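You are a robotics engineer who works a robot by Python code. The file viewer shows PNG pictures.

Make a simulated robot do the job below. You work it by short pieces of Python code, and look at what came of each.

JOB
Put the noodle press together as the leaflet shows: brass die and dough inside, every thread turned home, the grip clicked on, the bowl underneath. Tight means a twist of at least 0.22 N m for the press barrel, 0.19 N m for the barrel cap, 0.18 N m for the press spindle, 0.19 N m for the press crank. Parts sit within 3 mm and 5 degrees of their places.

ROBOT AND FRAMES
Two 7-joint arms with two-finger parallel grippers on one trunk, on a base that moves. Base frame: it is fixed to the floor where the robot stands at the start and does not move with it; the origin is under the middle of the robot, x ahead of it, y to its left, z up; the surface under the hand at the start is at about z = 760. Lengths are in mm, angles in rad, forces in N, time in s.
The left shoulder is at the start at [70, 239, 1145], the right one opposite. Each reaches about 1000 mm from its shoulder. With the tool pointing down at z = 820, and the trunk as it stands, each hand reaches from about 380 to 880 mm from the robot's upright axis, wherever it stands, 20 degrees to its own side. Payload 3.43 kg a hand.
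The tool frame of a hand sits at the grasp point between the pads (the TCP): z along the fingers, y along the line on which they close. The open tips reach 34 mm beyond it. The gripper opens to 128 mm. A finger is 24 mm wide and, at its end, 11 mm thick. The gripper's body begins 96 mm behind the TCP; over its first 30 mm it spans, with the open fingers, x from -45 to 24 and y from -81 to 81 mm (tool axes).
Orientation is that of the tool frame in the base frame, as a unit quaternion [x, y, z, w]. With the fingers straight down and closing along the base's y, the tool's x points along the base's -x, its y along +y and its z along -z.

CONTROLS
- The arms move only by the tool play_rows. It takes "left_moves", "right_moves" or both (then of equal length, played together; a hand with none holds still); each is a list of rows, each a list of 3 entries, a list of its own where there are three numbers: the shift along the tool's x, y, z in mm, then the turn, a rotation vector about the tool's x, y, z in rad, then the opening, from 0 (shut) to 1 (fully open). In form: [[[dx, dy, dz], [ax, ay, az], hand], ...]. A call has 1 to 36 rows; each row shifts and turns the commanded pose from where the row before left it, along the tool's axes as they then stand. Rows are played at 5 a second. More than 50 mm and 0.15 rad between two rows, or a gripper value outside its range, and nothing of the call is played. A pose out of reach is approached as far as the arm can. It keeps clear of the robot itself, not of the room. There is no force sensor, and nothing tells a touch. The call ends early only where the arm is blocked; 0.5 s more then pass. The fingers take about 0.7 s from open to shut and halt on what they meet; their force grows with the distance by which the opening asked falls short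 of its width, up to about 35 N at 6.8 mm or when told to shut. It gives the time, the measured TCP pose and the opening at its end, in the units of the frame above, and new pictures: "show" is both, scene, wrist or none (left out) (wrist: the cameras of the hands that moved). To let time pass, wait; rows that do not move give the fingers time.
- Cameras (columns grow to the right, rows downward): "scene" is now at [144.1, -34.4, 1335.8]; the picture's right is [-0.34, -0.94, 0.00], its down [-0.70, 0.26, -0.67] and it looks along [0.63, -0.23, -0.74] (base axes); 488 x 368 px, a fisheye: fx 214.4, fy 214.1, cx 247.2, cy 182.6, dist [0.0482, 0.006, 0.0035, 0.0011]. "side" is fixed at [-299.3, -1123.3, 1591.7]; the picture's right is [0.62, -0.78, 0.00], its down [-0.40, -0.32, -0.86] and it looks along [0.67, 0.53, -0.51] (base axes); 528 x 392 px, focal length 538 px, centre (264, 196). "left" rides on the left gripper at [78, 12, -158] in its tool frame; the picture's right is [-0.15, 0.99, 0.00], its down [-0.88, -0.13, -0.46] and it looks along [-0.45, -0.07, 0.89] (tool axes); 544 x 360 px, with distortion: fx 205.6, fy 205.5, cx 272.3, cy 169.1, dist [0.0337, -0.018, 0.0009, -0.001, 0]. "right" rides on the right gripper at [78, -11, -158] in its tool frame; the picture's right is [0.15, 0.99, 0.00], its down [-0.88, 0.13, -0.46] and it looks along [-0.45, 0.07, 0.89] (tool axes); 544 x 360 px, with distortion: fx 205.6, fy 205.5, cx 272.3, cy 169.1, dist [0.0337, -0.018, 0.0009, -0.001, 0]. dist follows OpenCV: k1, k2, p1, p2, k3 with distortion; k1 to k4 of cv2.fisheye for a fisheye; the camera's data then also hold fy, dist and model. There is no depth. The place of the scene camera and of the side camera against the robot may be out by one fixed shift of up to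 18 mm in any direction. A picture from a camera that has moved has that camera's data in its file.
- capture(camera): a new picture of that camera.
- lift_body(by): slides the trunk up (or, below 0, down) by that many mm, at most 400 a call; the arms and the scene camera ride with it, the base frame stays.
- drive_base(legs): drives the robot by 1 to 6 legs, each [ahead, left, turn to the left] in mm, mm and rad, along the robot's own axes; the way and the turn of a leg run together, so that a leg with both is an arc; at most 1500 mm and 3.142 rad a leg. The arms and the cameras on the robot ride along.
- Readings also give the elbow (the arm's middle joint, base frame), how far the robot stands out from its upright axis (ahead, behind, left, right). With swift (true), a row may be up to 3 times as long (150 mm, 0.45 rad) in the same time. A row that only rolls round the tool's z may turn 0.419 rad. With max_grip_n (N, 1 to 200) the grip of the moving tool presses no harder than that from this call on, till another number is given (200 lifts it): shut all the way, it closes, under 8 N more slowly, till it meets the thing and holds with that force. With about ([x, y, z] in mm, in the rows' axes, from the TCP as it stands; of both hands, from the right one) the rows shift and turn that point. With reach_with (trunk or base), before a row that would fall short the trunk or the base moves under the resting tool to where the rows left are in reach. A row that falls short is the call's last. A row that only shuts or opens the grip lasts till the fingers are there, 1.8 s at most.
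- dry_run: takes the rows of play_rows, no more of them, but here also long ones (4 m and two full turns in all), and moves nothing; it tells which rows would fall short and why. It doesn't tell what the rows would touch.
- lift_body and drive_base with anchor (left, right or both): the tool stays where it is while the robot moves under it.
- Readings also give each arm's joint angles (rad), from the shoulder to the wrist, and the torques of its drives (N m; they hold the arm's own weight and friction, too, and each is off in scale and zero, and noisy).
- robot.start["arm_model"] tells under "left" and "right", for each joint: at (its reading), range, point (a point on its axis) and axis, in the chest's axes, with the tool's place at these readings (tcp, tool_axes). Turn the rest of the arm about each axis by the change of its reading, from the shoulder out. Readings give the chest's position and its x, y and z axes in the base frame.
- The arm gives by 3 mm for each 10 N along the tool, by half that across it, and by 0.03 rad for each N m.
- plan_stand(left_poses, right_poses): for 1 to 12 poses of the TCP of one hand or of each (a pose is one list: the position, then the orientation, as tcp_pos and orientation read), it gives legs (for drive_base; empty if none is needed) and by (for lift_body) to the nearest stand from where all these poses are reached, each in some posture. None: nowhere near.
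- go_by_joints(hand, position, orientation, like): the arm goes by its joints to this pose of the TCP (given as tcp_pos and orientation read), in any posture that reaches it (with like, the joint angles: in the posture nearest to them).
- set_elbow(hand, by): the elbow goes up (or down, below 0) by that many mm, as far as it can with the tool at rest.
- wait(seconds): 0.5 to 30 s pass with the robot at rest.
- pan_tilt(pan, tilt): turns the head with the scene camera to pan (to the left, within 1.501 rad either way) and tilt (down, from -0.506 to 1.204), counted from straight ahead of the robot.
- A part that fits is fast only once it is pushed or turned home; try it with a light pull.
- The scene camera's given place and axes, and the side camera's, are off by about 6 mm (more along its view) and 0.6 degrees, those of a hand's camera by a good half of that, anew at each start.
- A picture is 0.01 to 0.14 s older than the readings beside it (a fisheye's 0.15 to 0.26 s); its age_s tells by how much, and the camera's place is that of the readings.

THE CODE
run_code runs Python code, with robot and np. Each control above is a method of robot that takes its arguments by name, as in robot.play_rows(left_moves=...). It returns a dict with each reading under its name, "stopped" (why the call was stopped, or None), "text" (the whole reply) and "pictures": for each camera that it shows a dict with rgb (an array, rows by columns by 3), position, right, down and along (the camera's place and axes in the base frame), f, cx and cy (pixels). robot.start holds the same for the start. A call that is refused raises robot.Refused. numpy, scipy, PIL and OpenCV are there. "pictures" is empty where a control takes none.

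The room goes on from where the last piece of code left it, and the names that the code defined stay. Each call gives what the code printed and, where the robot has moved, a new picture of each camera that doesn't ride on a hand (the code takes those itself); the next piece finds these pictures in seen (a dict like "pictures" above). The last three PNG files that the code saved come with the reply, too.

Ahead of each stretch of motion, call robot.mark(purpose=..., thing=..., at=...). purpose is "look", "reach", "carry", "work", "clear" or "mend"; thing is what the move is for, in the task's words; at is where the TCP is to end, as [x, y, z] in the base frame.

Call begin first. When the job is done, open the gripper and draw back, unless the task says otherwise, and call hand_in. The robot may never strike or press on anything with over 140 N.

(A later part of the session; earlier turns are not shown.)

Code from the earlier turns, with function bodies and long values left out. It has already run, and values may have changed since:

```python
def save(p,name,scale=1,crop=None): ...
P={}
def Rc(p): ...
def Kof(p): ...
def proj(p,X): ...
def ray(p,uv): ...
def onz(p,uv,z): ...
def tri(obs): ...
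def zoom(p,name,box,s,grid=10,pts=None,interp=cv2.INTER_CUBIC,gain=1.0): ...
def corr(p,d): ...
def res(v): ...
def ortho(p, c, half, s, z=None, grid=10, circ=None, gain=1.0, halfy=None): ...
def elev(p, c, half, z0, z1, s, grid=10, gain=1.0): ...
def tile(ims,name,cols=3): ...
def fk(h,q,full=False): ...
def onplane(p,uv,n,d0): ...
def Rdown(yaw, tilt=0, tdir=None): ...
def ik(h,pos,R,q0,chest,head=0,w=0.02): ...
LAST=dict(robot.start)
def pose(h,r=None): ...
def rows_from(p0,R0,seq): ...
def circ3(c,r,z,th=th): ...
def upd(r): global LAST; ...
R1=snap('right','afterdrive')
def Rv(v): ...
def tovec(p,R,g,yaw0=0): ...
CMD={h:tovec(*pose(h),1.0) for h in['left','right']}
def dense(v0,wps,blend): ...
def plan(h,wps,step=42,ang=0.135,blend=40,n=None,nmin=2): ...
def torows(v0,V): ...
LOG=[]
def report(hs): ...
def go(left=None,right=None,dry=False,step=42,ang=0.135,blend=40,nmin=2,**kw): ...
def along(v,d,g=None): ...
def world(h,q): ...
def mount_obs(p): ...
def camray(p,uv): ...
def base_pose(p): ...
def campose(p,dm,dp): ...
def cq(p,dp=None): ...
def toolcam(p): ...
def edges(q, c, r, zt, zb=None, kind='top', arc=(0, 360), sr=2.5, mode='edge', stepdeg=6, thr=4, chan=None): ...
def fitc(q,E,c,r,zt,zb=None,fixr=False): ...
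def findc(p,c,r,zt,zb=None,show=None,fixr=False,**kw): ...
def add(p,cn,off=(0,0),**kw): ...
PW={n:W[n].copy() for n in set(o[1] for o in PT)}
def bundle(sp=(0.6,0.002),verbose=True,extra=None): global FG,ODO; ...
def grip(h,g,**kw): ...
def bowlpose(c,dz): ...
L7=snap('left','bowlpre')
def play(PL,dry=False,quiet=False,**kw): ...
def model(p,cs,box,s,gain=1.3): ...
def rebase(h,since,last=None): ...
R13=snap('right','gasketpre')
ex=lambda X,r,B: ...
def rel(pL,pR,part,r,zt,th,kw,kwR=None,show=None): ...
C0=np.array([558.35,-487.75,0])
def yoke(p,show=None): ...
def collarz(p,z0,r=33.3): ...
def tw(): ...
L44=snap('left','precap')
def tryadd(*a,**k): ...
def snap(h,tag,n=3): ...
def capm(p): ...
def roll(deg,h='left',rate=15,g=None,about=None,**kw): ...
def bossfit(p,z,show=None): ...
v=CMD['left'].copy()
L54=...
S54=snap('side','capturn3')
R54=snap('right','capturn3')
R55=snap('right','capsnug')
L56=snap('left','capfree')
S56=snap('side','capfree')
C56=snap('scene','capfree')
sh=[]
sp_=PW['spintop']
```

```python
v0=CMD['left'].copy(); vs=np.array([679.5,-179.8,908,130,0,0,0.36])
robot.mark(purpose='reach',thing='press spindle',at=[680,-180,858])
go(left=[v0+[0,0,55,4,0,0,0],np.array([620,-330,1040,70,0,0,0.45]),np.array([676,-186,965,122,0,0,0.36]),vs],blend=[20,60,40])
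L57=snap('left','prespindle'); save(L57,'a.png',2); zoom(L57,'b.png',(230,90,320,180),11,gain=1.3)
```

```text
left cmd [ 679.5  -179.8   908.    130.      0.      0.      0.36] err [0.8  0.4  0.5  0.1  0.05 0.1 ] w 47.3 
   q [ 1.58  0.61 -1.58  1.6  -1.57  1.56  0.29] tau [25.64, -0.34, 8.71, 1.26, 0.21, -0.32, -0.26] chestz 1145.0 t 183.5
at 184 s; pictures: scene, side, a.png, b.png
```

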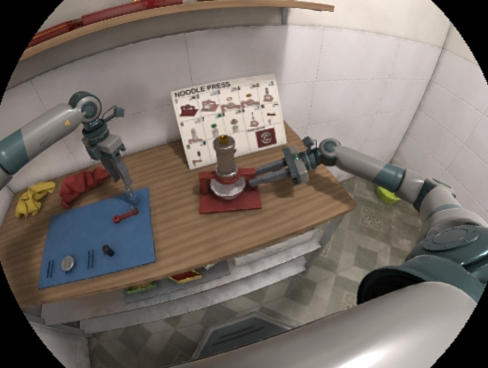

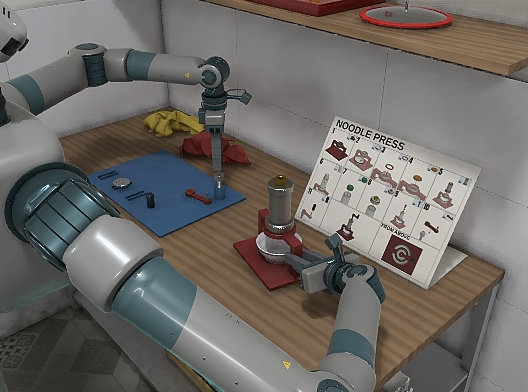

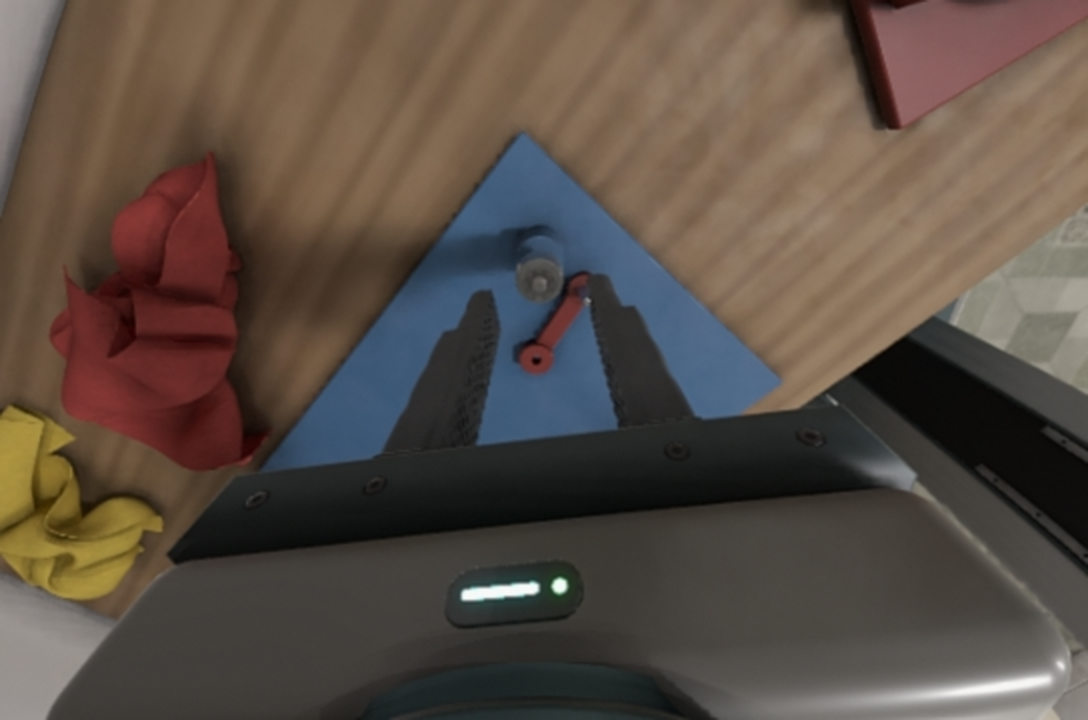

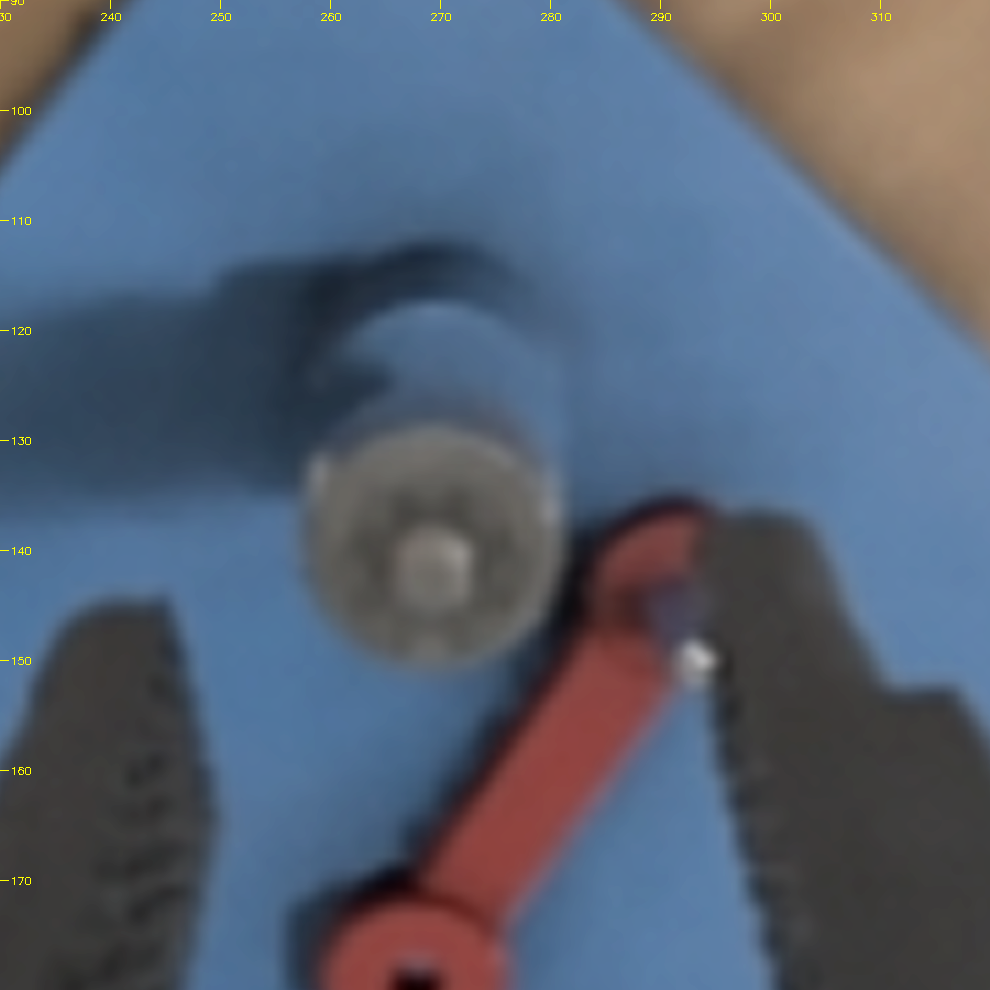

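```python
sh=[]
kh=dict(arc=[(70,290)],mode='down',chan=(1,0,-1),sr=2,show=sh)
hd=findc(L57,sp_,14,845,**kh)[1]; print('head',hd,'stud',onz(cq(L57),(269.3,141.8),855.5),'holder',findc(L57,sp_,15,805,arc=[(-60,60)],mode='down',sr=2,show=sh,fixr=True)[1],L57['bp'][0])
print('L7 head',findc(L7,sp_,14,845,arc=[(90,270)],mode='edge',sr=2,show=sh)[1])
off=hd[:2]-L57['bp'][0][:2]
vs=np.r_[CMD['left'][:2]+off,857.5,130,0,0,0.33]
go(left=[vs],step=18)
L58=snap('left','atspindle')
hd2=findc(L58,hd,14,845,**kh)[1]; print('head',hd2,L58['bp'][0])
tile(sh+[zoom(L58,None,(235,120,305,190),4.5,gain=1.3)],'a.png',5)
```

```text
head [ 683.237 -179.62    13.762] stud [ 683.668 -180.884  855.5  ] holder [ 684.363 -181.039   15.   ] [ 680.258 -178.797  909.316]
L7 head [ 685.824 -180.369   12.76 ]
left cmd [ 682.48 -180.62  857.5   130.      0.      0.      0.33] err [ 1.02 -0.38  1.2   0.1  -0.11  0.3 ] w 43.2 
   q [ 1.51  0.6  -1.61  1.57 -1.62  1.5   0.28] tau [26.12, -0.41, 7.84, 1.5, -0.05, -0.35, -0.32] chestz 1145.0 t 185.1
head [ 682.138 -180.407   14.946] [ 683.409 -180.721  858.842]
at 185 s; pictures: scene, side, a.png
```

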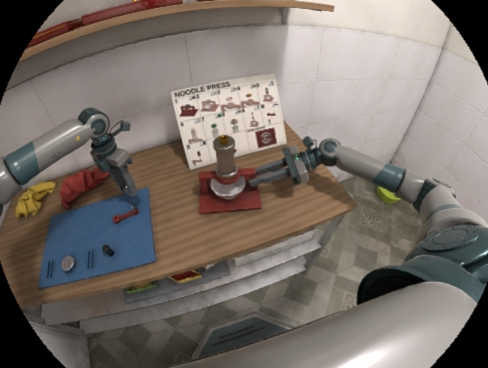

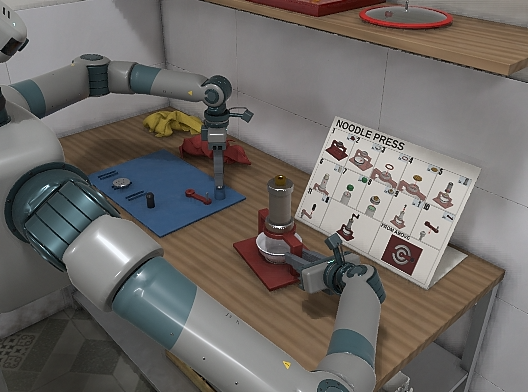

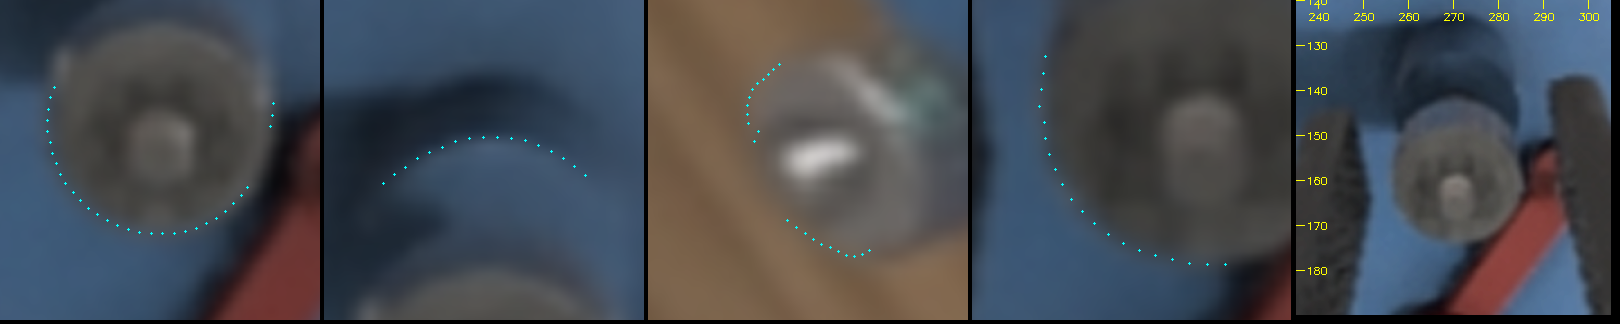

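```python
grip('left',0,max_grip_n=25)
L59=snap('left','spindleheld')
assert 22<LAST['left_width']<30
v0=CMD['left'].copy(); vn=np.array([557.8,-488.4,1102,250,0,0,0])
robot.mark(purpose='carry',thing='press spindle',at=[558,-488,1070])
go(left=[v0+[0,0,48,0,0,0,0]],step=22,quiet=True)
L60=snap('left','spindleup'); S60=snap('side','spindleup'); C60=snap('scene','spindleup')
go(left=[v0+[-6,-8,90,12,0,0,0],np.array([600,-350,1100,205,0,0,0]),np.array([560,-478,1125,245,0,0,0]),vn],blend=[30,70,20])
L61=snap('left','spindlepre'); S61=snap('side','spindlepre'); C61=snap('scene','spindlepre')
tile([zoom(L59,None,(240,100,300,185),8,gain=1.3),zoom(L60,None,(240,100,300,185),8,gain=1.3),zoom(L61,None,(240,100,300,185),8,gain=1.0)],'a.png',3)
tile([zoom(S61,None,(255,120,305,200),11,gain=1.3),zoom(C61,None,(198,85,248,165),11,gain=1.1)],'b.png',3)
```

```text
left cmd [ 682.48 -180.62  857.5   130.      0.      0.      0.  ] err [ 0.62 -0.38  1.2   0.05  0.15  0.06] w 26.3 
   q [ 1.51  0.6  -1.61  1.58 -1.63  1.5   0.28] tau [27.09, -0.56, 8.75, 1.79, 0.07, -0.44, -0.36] chestz 1144.9 t 186.6
left cmd [ 557.8 -488.4 1102.   250.     0.     0.     0. ] err [ 2.3  -0.7  -0.3   0.05 -0.09 -0.07] w 26.2 
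   q [ 1.94 -0.05 -1.58  1.24 -1.22  1.66  2.7 ] tau [26.18, 3.2, 7.65, -0.93, 0.0, -0.34, -0.29] chestz 1143.5 t 191.9
at 192 s; pictures: scene, side, a.png, b.png
```

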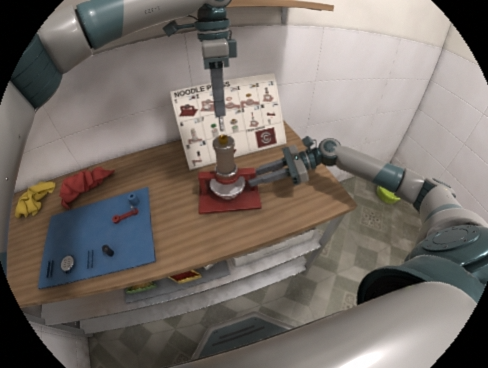

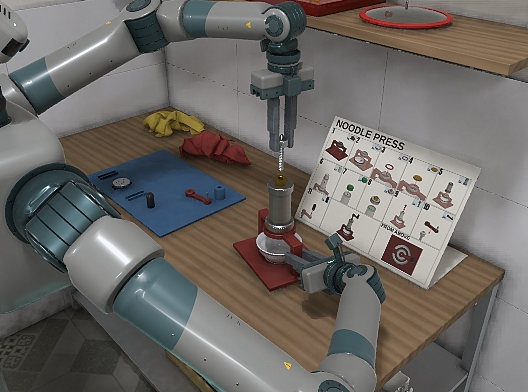

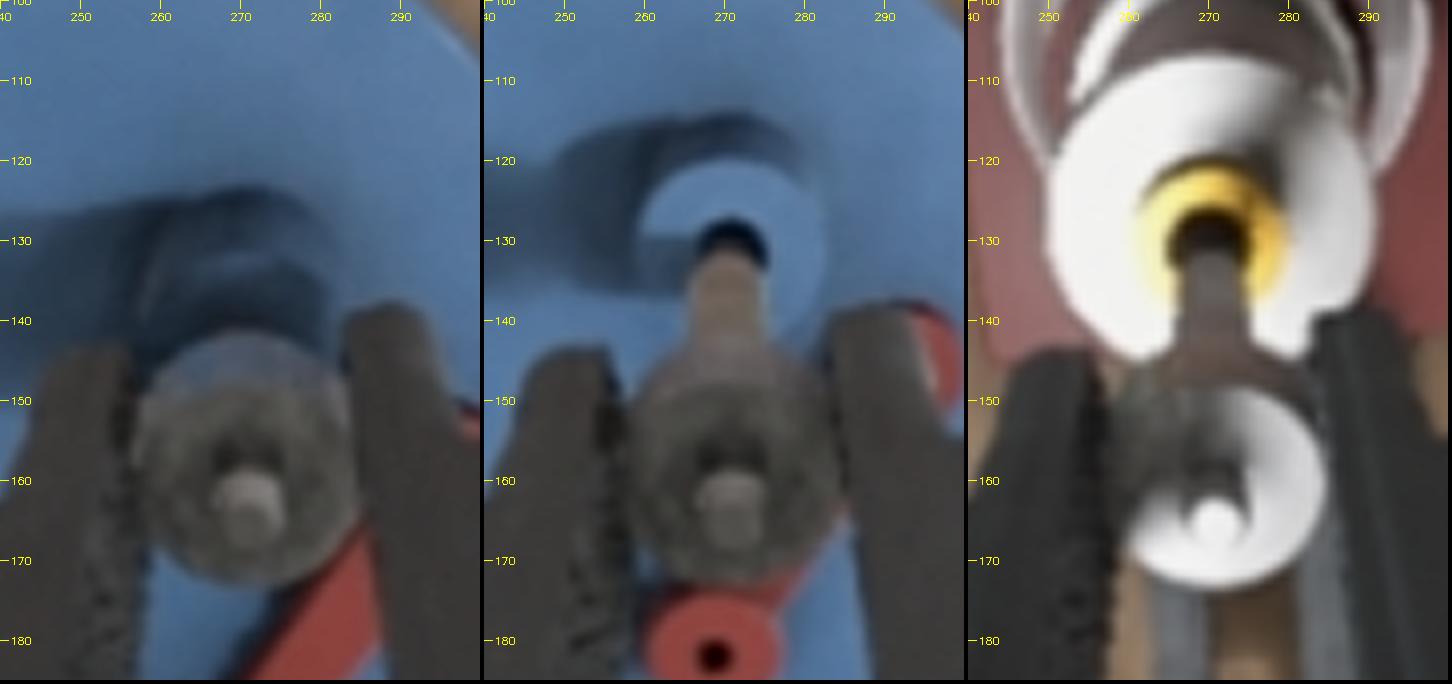

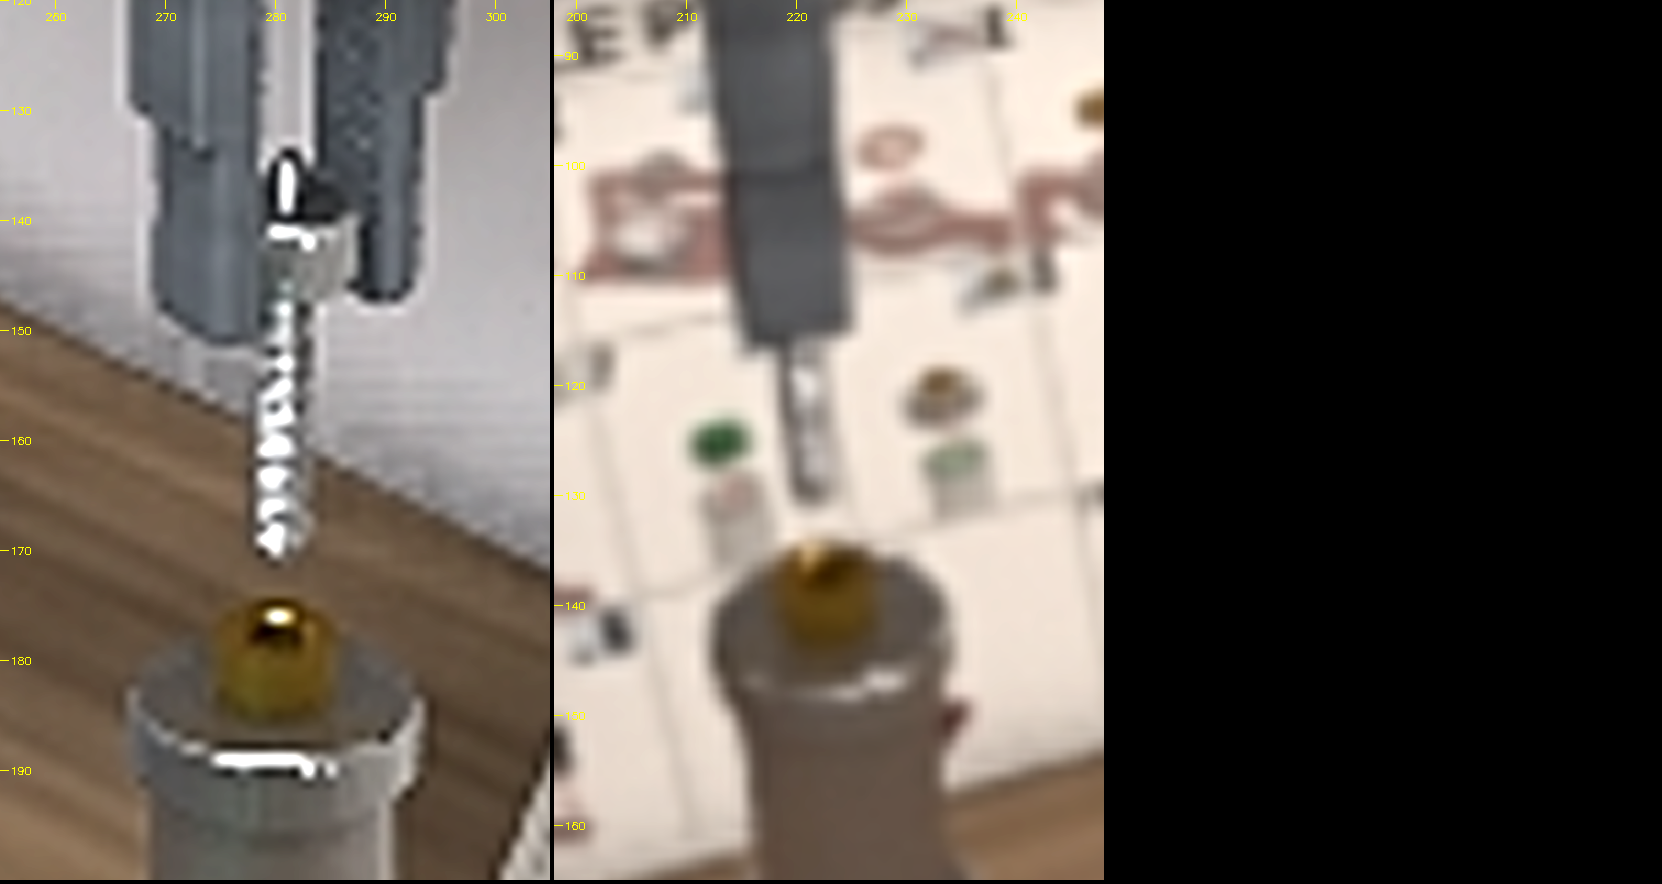

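```python
sh=[]; z0=L61['bp'][0][2]
b=findc(L61,C0,12.67,994,arc=[(60,130),(230,300)],mode='down',chan=(1,0.3,-1.3),sr=2,fixr=True,show=sh)[1]
c=findc(L61,C0,29.7,978.5,arc=[(-20,110),(250,340)],mode='down',sr=2,fixr=True,show=sh)[1]
h=findc(L61,C0,13.8,z0-13.6,arc=[(110,270)],mode='down',sr=2,fixr=True,show=sh)[1]
print('boss',b,'cap',c,'head',h,'tcp',L61['bp'][0],'stud',onz(cq(L61),(270.9,165.3),z0-3))
z60=L60['bp'][0][2]
print('tip L60',findc(L60,L60['bp'][0],6,z60-88,arc=[(-85,85)],mode='down',chan=(1,0,0),sr=2,fixr=True,show=sh,stepdeg=12)[1]-L60['bp'][0])
ax=np.r_[b[:2],0]
tile([elev(cq(p),ax,25,975,1105,7,gain=g) for p,g in [(S61,1.3),(C61,1.0)]],'b.png',2); tile(sh,'a.png',4)
```

```text
boss [ 558.87  -488.122   12.67 ] cap [ 558.18  -489.316   29.7  ] head [ 559.202 -489.349   13.8  ] tcp [ 559.728 -488.81  1102.059] stud [ 559.606 -489.669 1099.059]
tip L60 [   0.549    1.044 -901.242]
at 192 s; pictures: b.png, a.png
```

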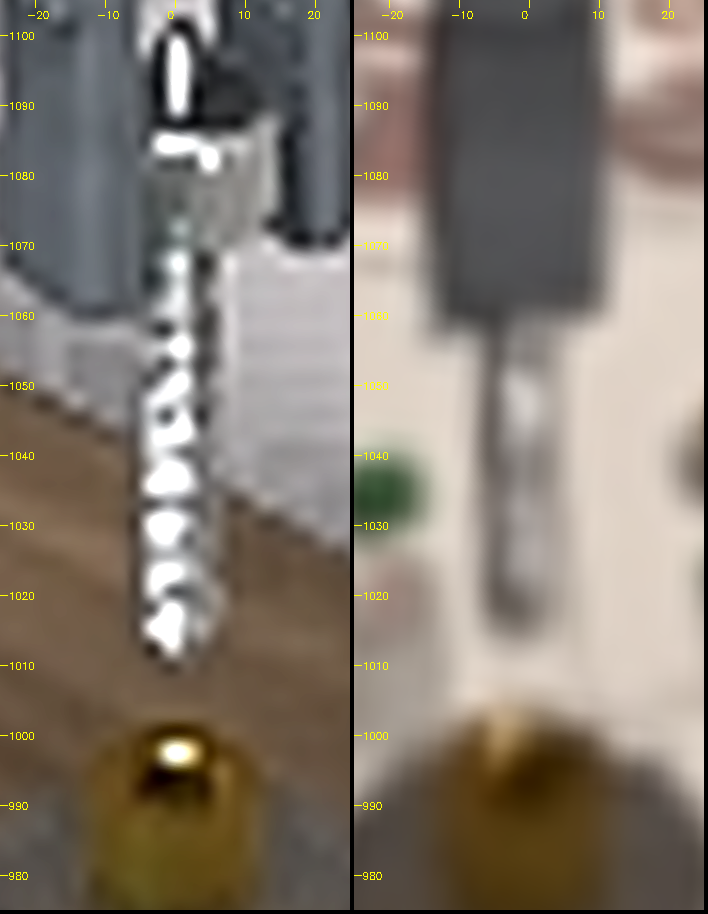

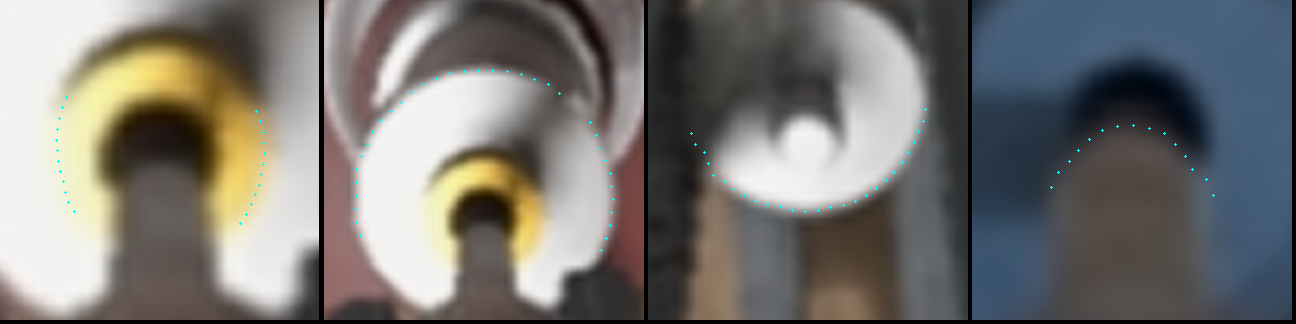

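```python
def ez(): l=[x for x in LOG if x[0]=='left'][-1]; return l[2][2]-l[1][2], l[4][0]
for dz,st in [(-23,9),(-5,5),(-5,5),(-5,5)]:
    go(left=[CMD['left']+[0,0,dz,0,0,0,0]],step=st)
    p=snap('left','spindledown',1); print('z',p['bp'][0],'ez',p['bp'][0][2]-CMD['left'][2])
    if p['bp'][0][2]-CMD['left'][2]>2.2 or ez()[1]<24: break
L62=snap('left','spindleon'); S62=snap('side','spindleon'); C62=snap('scene','spindleon')
tile([zoom(L62,None,(240,100,300,185),9),elev(cq(S62),ax,25,975,1085,7,gain=1.3),elev(cq(C62),ax,25,975,1085,7)],'a.png',3)
```

```text
left cmd [ 557.8 -488.4 1079.   250.     0.     0.     0. ] err [ 0.6   1.5  -0.4   0.05 -0.12 -0.23] w 26.3 
   q [ 1.91 -0.04 -1.6   1.28 -1.24  1.63  2.72] tau [25.24, 1.49, 7.87, -0.61, 0.2, -0.2, -0.31] chestz 1143.5 t 193.2
z [ 558.41  -487.846 1080.   ] ez 0.9999796679512656
left cmd [ 557.8 -488.4 1074.   250.     0.     0.     0. ] err [ 0.4   1.6   4.5   0.05  0.04 -0.25] w 26.2 
   q [ 1.91 -0.04 -1.6   1.28 -1.24  1.63  2.72] tau [20.7, 1.61, 4.68, 0.52, 0.44, -0.11, -0.33] chestz 1143.4 t 193.9
z [ 558.273 -487.783 1079.928] ez 5.928003655634257
at 194 s; pictures: scene, side, a.png
```

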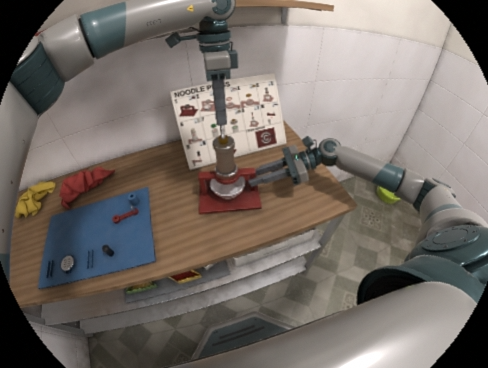

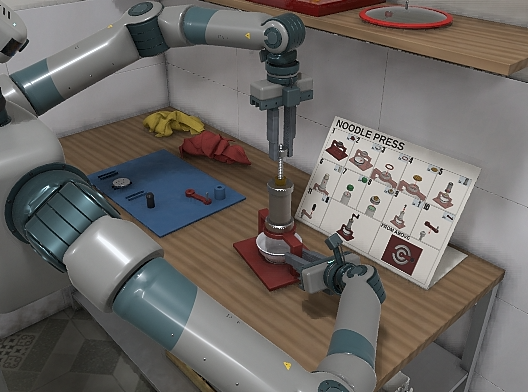

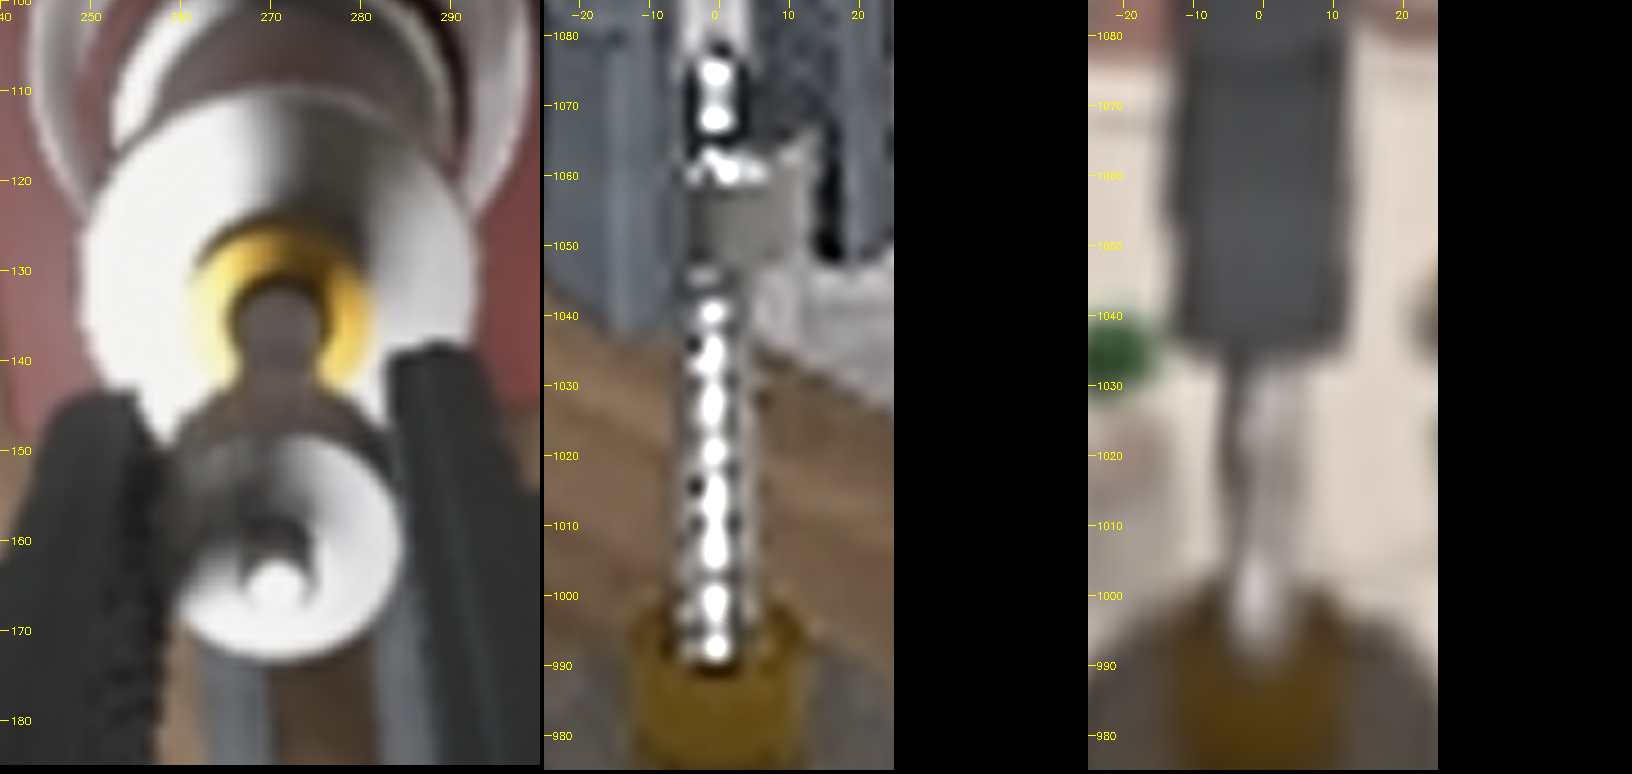

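```python
robot.mark(purpose='work',thing='press spindle',at=[558,-488,1074])
roll(-160)
L63=snap('left','spinturn'); print('twist,lag',np.round(tw(),2),L63['bp'][0])
S63=snap('side','spinturn'); C63=snap('scene','spinturn')
tile([zoom(L63,None,(240,100,300,185),9),elev(cq(S63),ax,25,975,1085,7,gain=1.3),elev(cq(C63),ax,25,975,1085,7)],'a.png',3)
```

```text
left cmd [ 557.8 -488.4 1074.    90.     0.     0.     0. ] err [ 0.7  -1.2   3.1   0.32  0.08  0.08] w 26.2 
   q [ 1.79 -0.05 -1.41  1.27 -1.4   1.77 -0.04] tau [23.16, 1.35, 4.8, 1.4, 0.29, 0.03, -0.4] chestz 1143.3 t 196.9
twist,lag [0.08 0.32] [ 558.236 -489.612 1076.846]
at 197 s; pictures: scene, side, a.png
```

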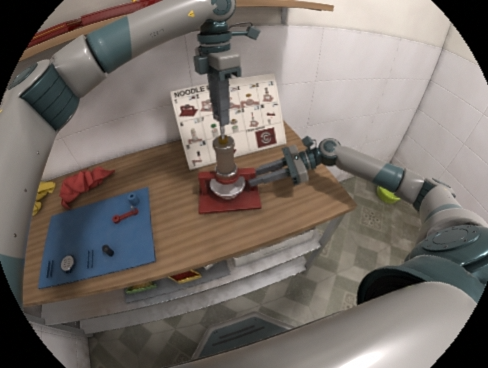

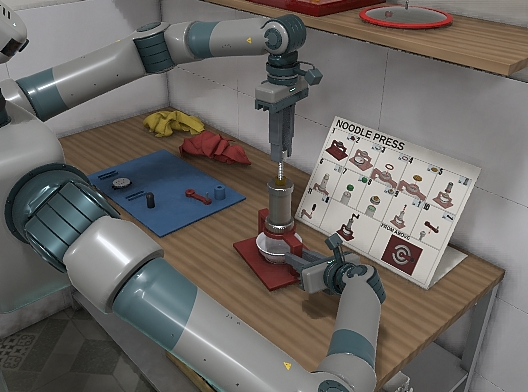

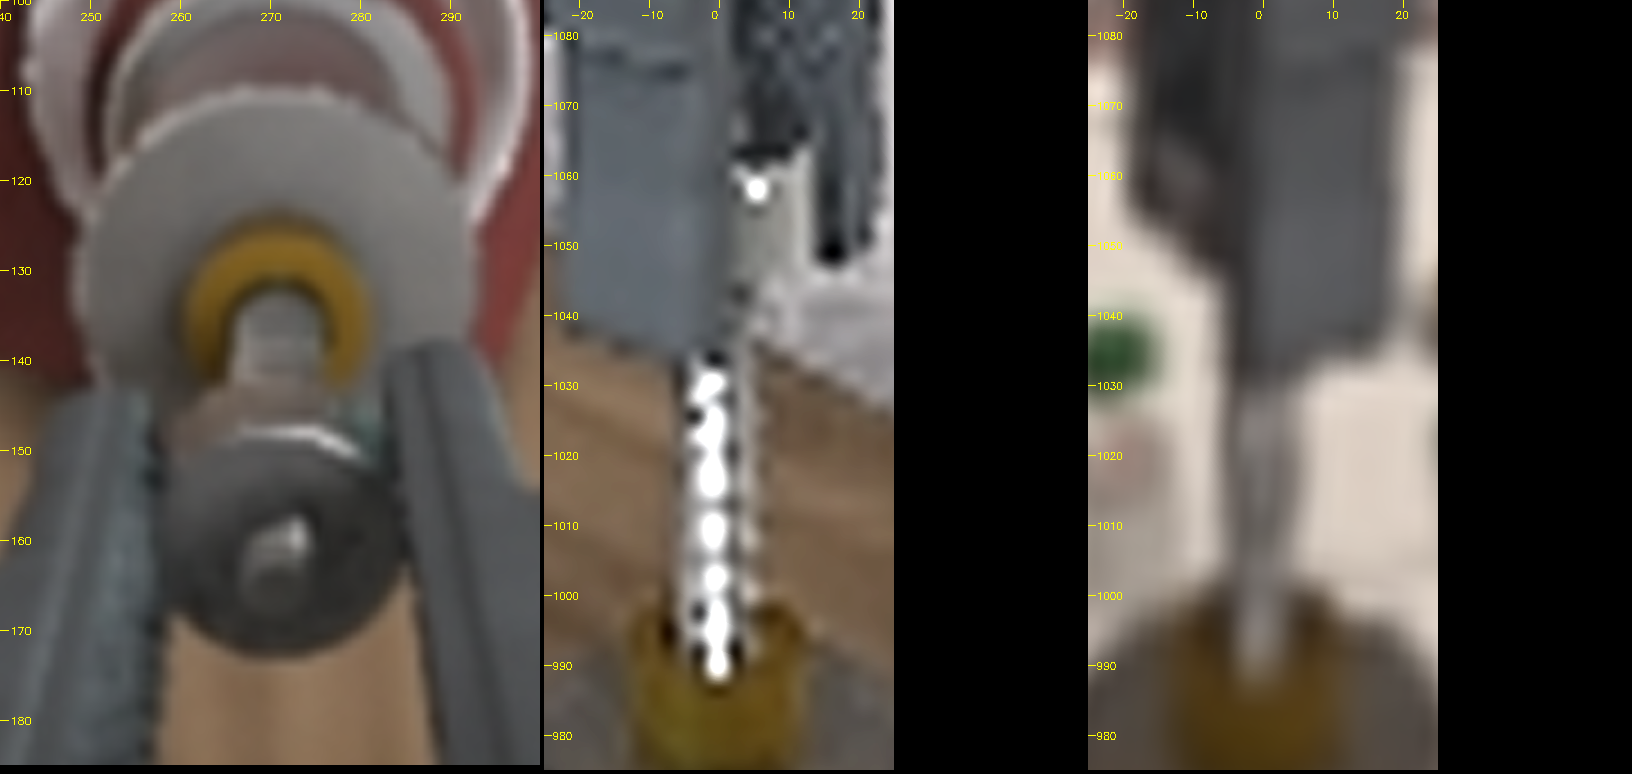

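```python
roll(-162)
L64=snap('left','spinturn2'); print('twist,lag',np.round(tw(),2),L64['bp'][0])
def headz(p):
    # the head's top edge, taken to be on the press's axis, gives the height
    return findc(p,C0,13.8,p['bp'][0][2]-13.6,arc=[(110,250)],mode='edge',sr=2,fixr=True)[1][:2]-p['bp'][0][:2]
print(headz(L64))
grip('left',0.32)
L65=snap('left','spinfree'); S65=snap('side','spinfree'); C65=snap('scene','spinfree')
tile([zoom(L65,None,(240,100,300,185),9),elev(cq(S65),ax,25,975,1085,7,gain=1.3),elev(cq(C65),ax,25,975,1085,7)],'a.png',3)
```

```text
left cmd [ 557.8 -488.4 1074.   -72.     0.     0.     0. ] err [ 0.4  -0.4   2.8  -0.02 -0.07 -0.09] w 26.2 
   q [ 1.77 -0.05 -1.38  1.28 -1.43  1.79 -2.86] tau [24.97, 1.18, 6.32, 0.34, -0.32, -0.55, -0.33] chestz 1145.5 t 199.8
twist,lag [ 0.01 -0.02] [ 558.668 -489.    1076.618]
[ 0.26  -0.859]
left cmd [ 557.8  -488.4  1074.    -72.      0.      0.      0.32] err [ 2.4  -0.3  -0.2  -0.02 -0.16 -0.03] w 41.0 
   q [ 1.77 -0.05 -1.39  1.28 -1.43  1.79 -2.86] tau [25.98, 1.75, 7.58, 1.32, 0.13, -0.26, -0.25] chestz 1145.6 t 200.3
at 200 s; pictures: scene, side, a.png
```

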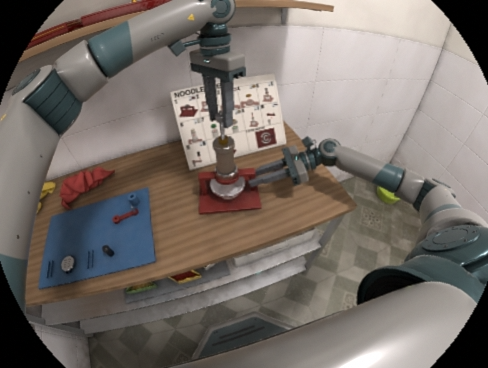

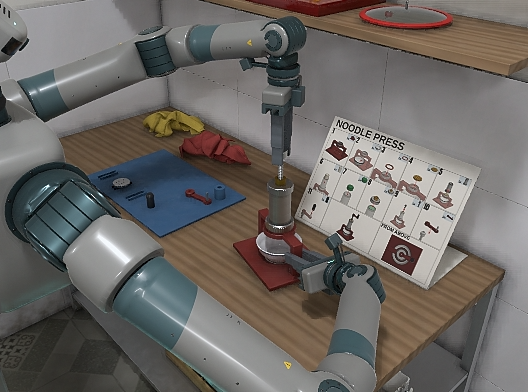

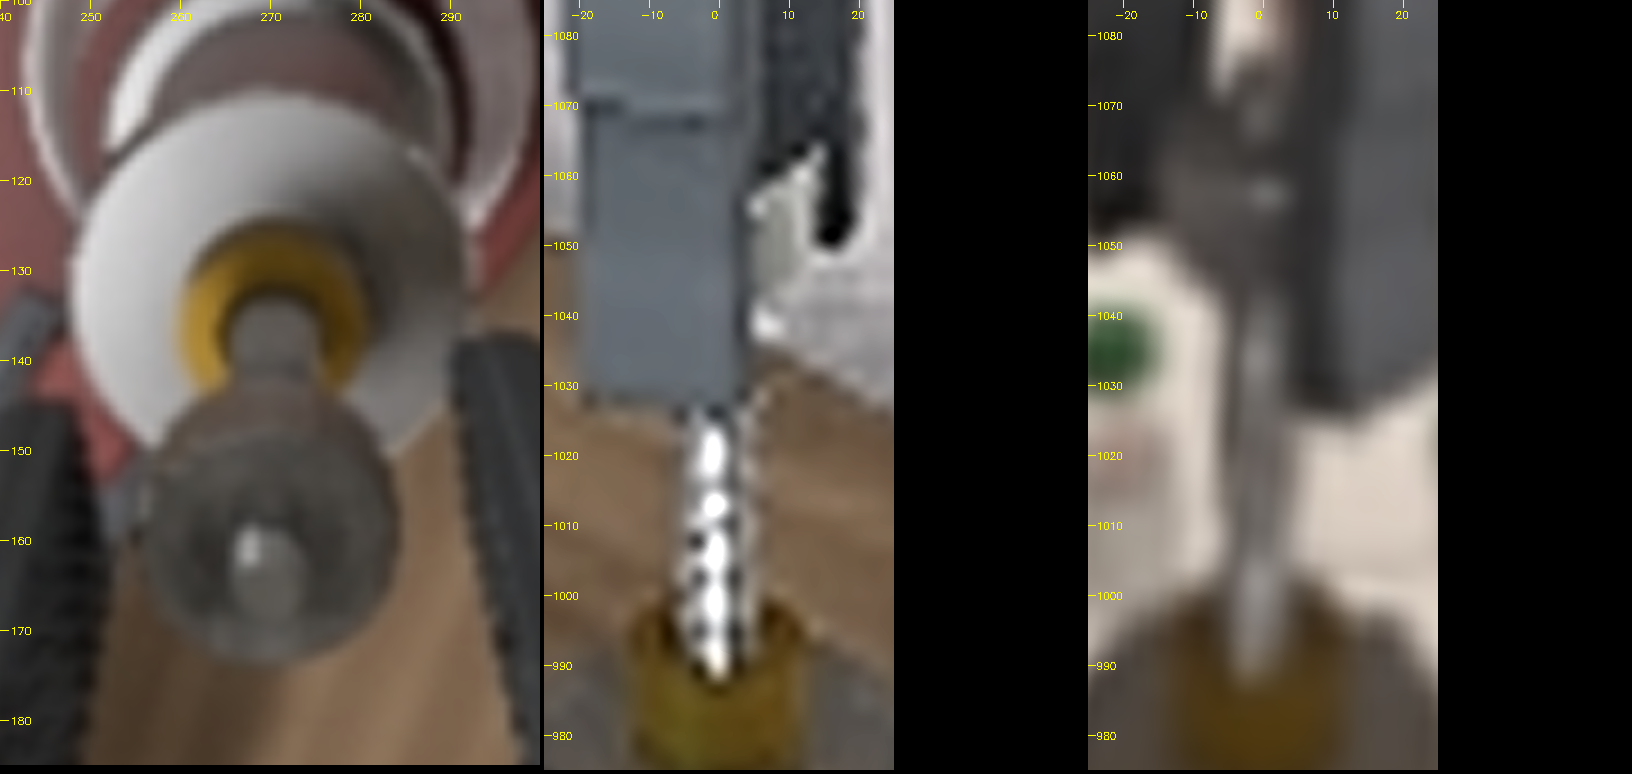

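```python
def pose_by_cap(p,show=None):
    c=findc(p,C0,29.7,978.5,arc=[(-80,80)],mode='edge',sr=2,fixr=True,show=show)[1][:2]
    b=findc(p,C0,12.67,994,arc=[(60,120),(240,300)],mode='down',chan=(1,0.3,-1.3),sr=2,fixr=True,show=show)[1][:2]
    return c,b
roll(322,rate=22)
L66=snap('left','spinregrip'); print(pose_by_cap(L66),L66['bp'][0],headz(L66))
v=CMD['left'].copy(); v[2]-=1.5; v[6]=0
play({'left':np.array([v]*5)},max_grip_n=200)
for d in [-200,-122]:
    roll(d); L67=snap('left','spinturn3',1); print('twist,lag',np.round(tw(),2),L67['bp'][0])
    if tw()[0]>0.25: break
S67=snap('side','spinturn3'); C67=snap('scene','spinturn3')
tile([zoom(L66,None,(240,100,300,185),9),zoom(L67,None,(240,100,300,185),9),elev(cq(S67),ax,25,975,1085,7,gain=1.3)],'a.png',3)
```

```text
left cmd [ 557.8  -488.4  1074.    250.      0.      0.      0.32] err [ 1.4  -0.7  -1.   -0.04 -0.09 -0.07] w 41.0 
   q [ 2.08 -0.07 -1.88  1.28 -0.98  1.42  2.62] tau [25.25, 4.32, 6.56, -2.52, 0.13, -0.14, -0.4] chestz 1144.9 t 204.1
(array([ 559.684, -489.192]), array([ 559.346, -488.371])) [ 558.8   -489.186 1073.223] [-0.82  -1.177]
left cmd [ 557.8 -488.4 1072.5  250.     0.     0.     0. ] err [ 1.3  -0.5   0.1  -0.11 -0.19 -0.13] w 25.8 
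   q [ 2.08 -0.07 -1.88  1.28 -0.98  1.42  2.62] tau [23.96, 4.43, 5.15, -2.42, 0.17, -0.04, -0.33] chestz 1144.9 t 205.2
left cmd [ 557.8 -488.4 1072.5   50.     0.     0.     0. ] err [ 0.7   0.4  -1.3   0.16  0.2  -0.16] w 25.8 
   q [ 1.84 -0.04 -1.5   1.29 -1.34  1.7  -0.74] tau [27.57, 3.33, 8.2, -0.6, -0.13, 0.22, -0.29] chestz 1144.9 t 208.8
twist,lag [-0.03  0.16] [ 558.541 -487.926 1071.836]
left cmd [ 557.8 -488.4 1072.5  -72.     0.     0.     0. ] err [ 1.1   0.3  -2.4  -0.02 -0.16 -0.03] w 25.8 
   q [ 1.76 -0.05 -1.38  1.29 -1.44  1.79 -2.86] tau [32.4, 2.96, 10.38, 0.03, 0.08, 0.07, -0.35] chestz 1144.8 t 211.9
twist,lag [ 0.03 -0.02] [ 558.381 -488.076 1070.333]
at 212 s; pictures: scene, side, a.png
```

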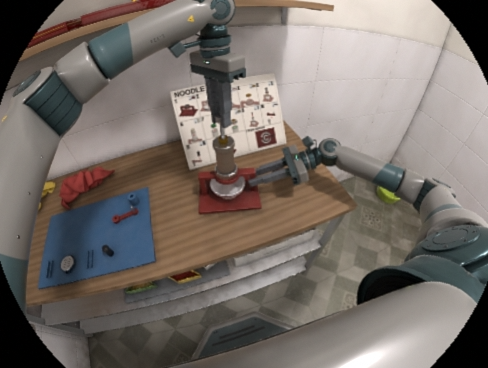

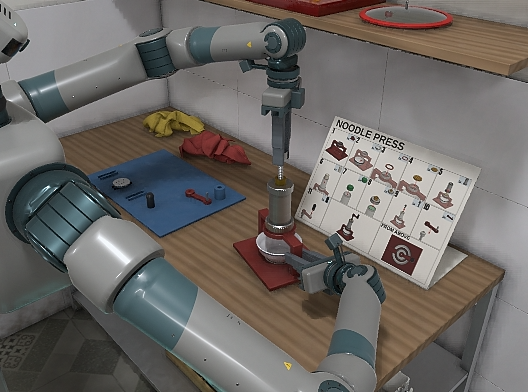

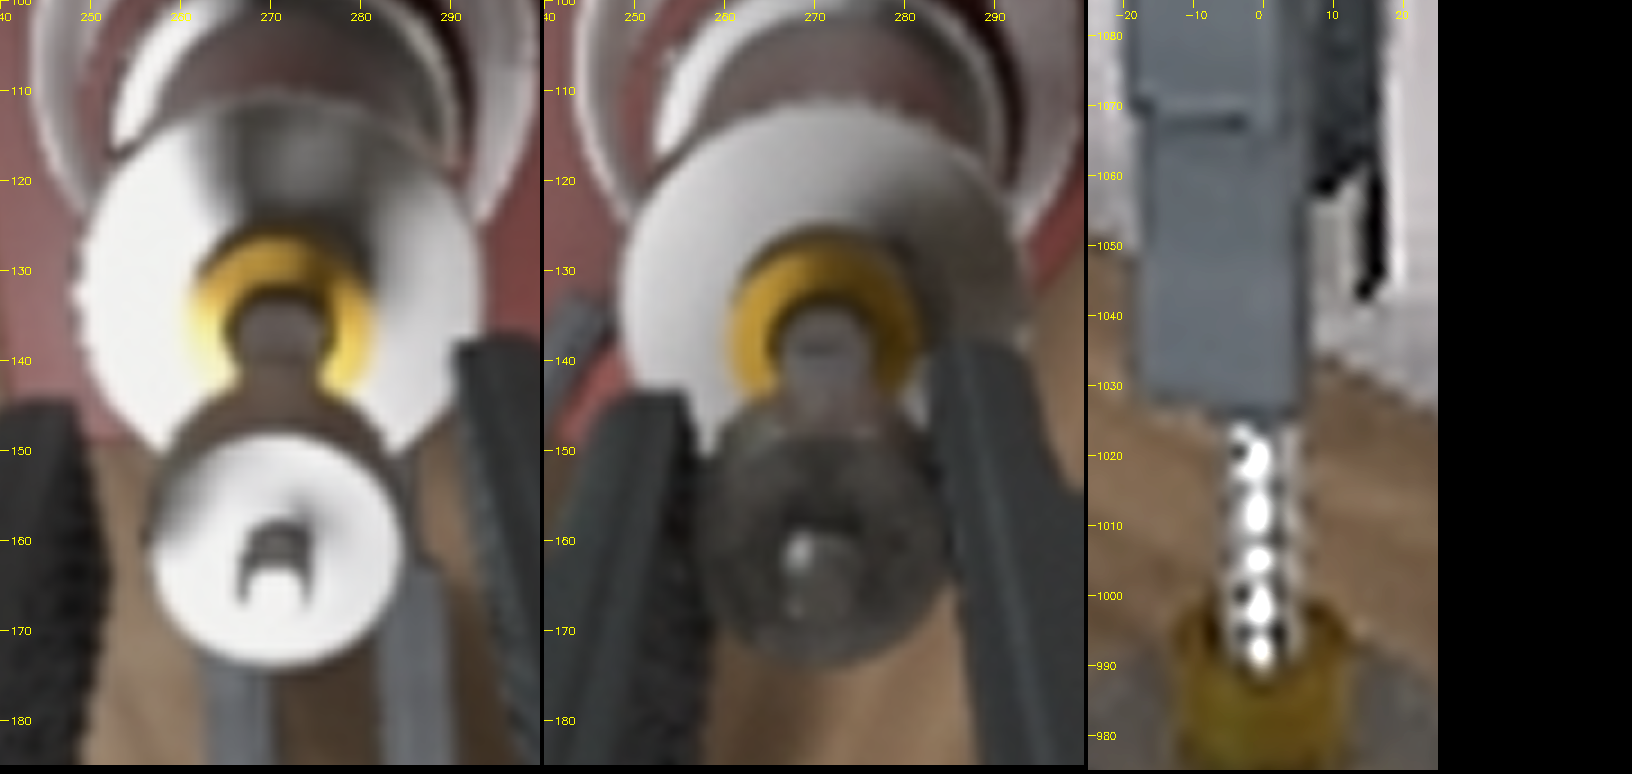

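```python
def stroke(gopen,dz,segs,thr=0.22):
    grip('left',gopen)
    roll(250-CMD['left'][3],rate=22)
    v=CMD['left'].copy(); v[2]-=dz; v[6]=0
    play({'left':np.array([v]*5)},max_grip_n=200)
    for d in segs:
        roll(d); p=snap('left','turn',1); print('twist,lag',np.round(tw(),2),p['bp'][0])
        if tw()[0]>thr and tw()[1]>0.3: return True
    return False
done=stroke(0.32,3.5,[-107,-107,-108])
L68=snap('left','spinturn4'); S68=snap('side','spinturn4'); print(done)
tile([zoom(L68,None,(240,100,300,185),9),elev(cq(S68),ax,25,975,1085,7,gain=1.3)],'a.png',3)
```

```text
left cmd [ 557.8  -488.4  1072.5   -72.      0.      0.      0.32] err [ 1.7   0.6  -0.1   0.14 -0.32 -0.05] w 40.9 
   q [ 1.76 -0.05 -1.38  1.28 -1.44  1.79 -2.86] tau [26.74, 1.2, 7.65, 0.71, -0.02, -0.33, -0.38] chestz 1144.9 t 213.4
left cmd [ 557.8  -488.4  1072.5   250.      0.      0.      0.32] err [ 1.3   0.9  -0.2   0.05 -0.13  0.19] w 40.9 
   q [ 2.06 -0.07 -1.86  1.28 -1.    1.44  2.63] tau [25.25, 4.34, 5.95, -2.07, 0.15, -0.25, -0.37] chestz 1145.6 t 217.1
left cmd [ 557.8 -488.4 1069.   250.     0.     0.     0. ] err [1.5  0.3  2.5  0.21 0.09 0.07] w 26.1 
   q [ 2.06 -0.07 -1.86  1.29 -1.01  1.43  2.64] tau [22.89, 3.12, 5.06, -2.0, 0.31, -0.17, -0.29] chestz 1145.7 t 218.1
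left cmd [ 557.8 -488.4 1069.   143.     0.     0.     0. ] err [ 2.3   1.1   0.8   0.38  0.   -0.  ] w 26.1 
   q [ 1.92 -0.04 -1.63  1.29 -1.22  1.59  0.86] tau [24.87, 1.28, 6.93, -0.28, 0.4, -0.33, -0.33] chestz 1145.6 t 220.5
twist,lag [0.01 0.38] [ 558.755 -488.038 1070.145]
left cmd [ 557.8 -488.4 1069.    36.     0.     0.     0. ] err [ 0.5  -0.1   0.5  -0.11 -0.04  0.11] w 26.1 
   q [ 1.82 -0.04 -1.48  1.29 -1.36  1.71 -0.98] tau [24.67, 0.28, 7.5, 0.69, 0.63, -0.33, -0.33] chestz 1145.7 t 222.8
twist,lag [ 0.01 -0.11] [ 557.956 -488.461 1069.594]
left cmd [ 557.8 -488.4 1069.   -72.     0.     0.     0. ] err [ 0.1  -0.8  -1.3  -0.27 -0.02  0.16] w 26.1 
   q [ 1.75 -0.05 -1.39  1.29 -1.44  1.79 -2.86] tau [27.91, -0.27, 8.55, 0.9, 0.46, -0.6, -0.33] chestz 1146.1 t 225.1
twist,lag [ 0.01 -0.27] [ 558.024 -489.016 1068.317]
False
at 225 s; pictures: scene, side, a.png
```

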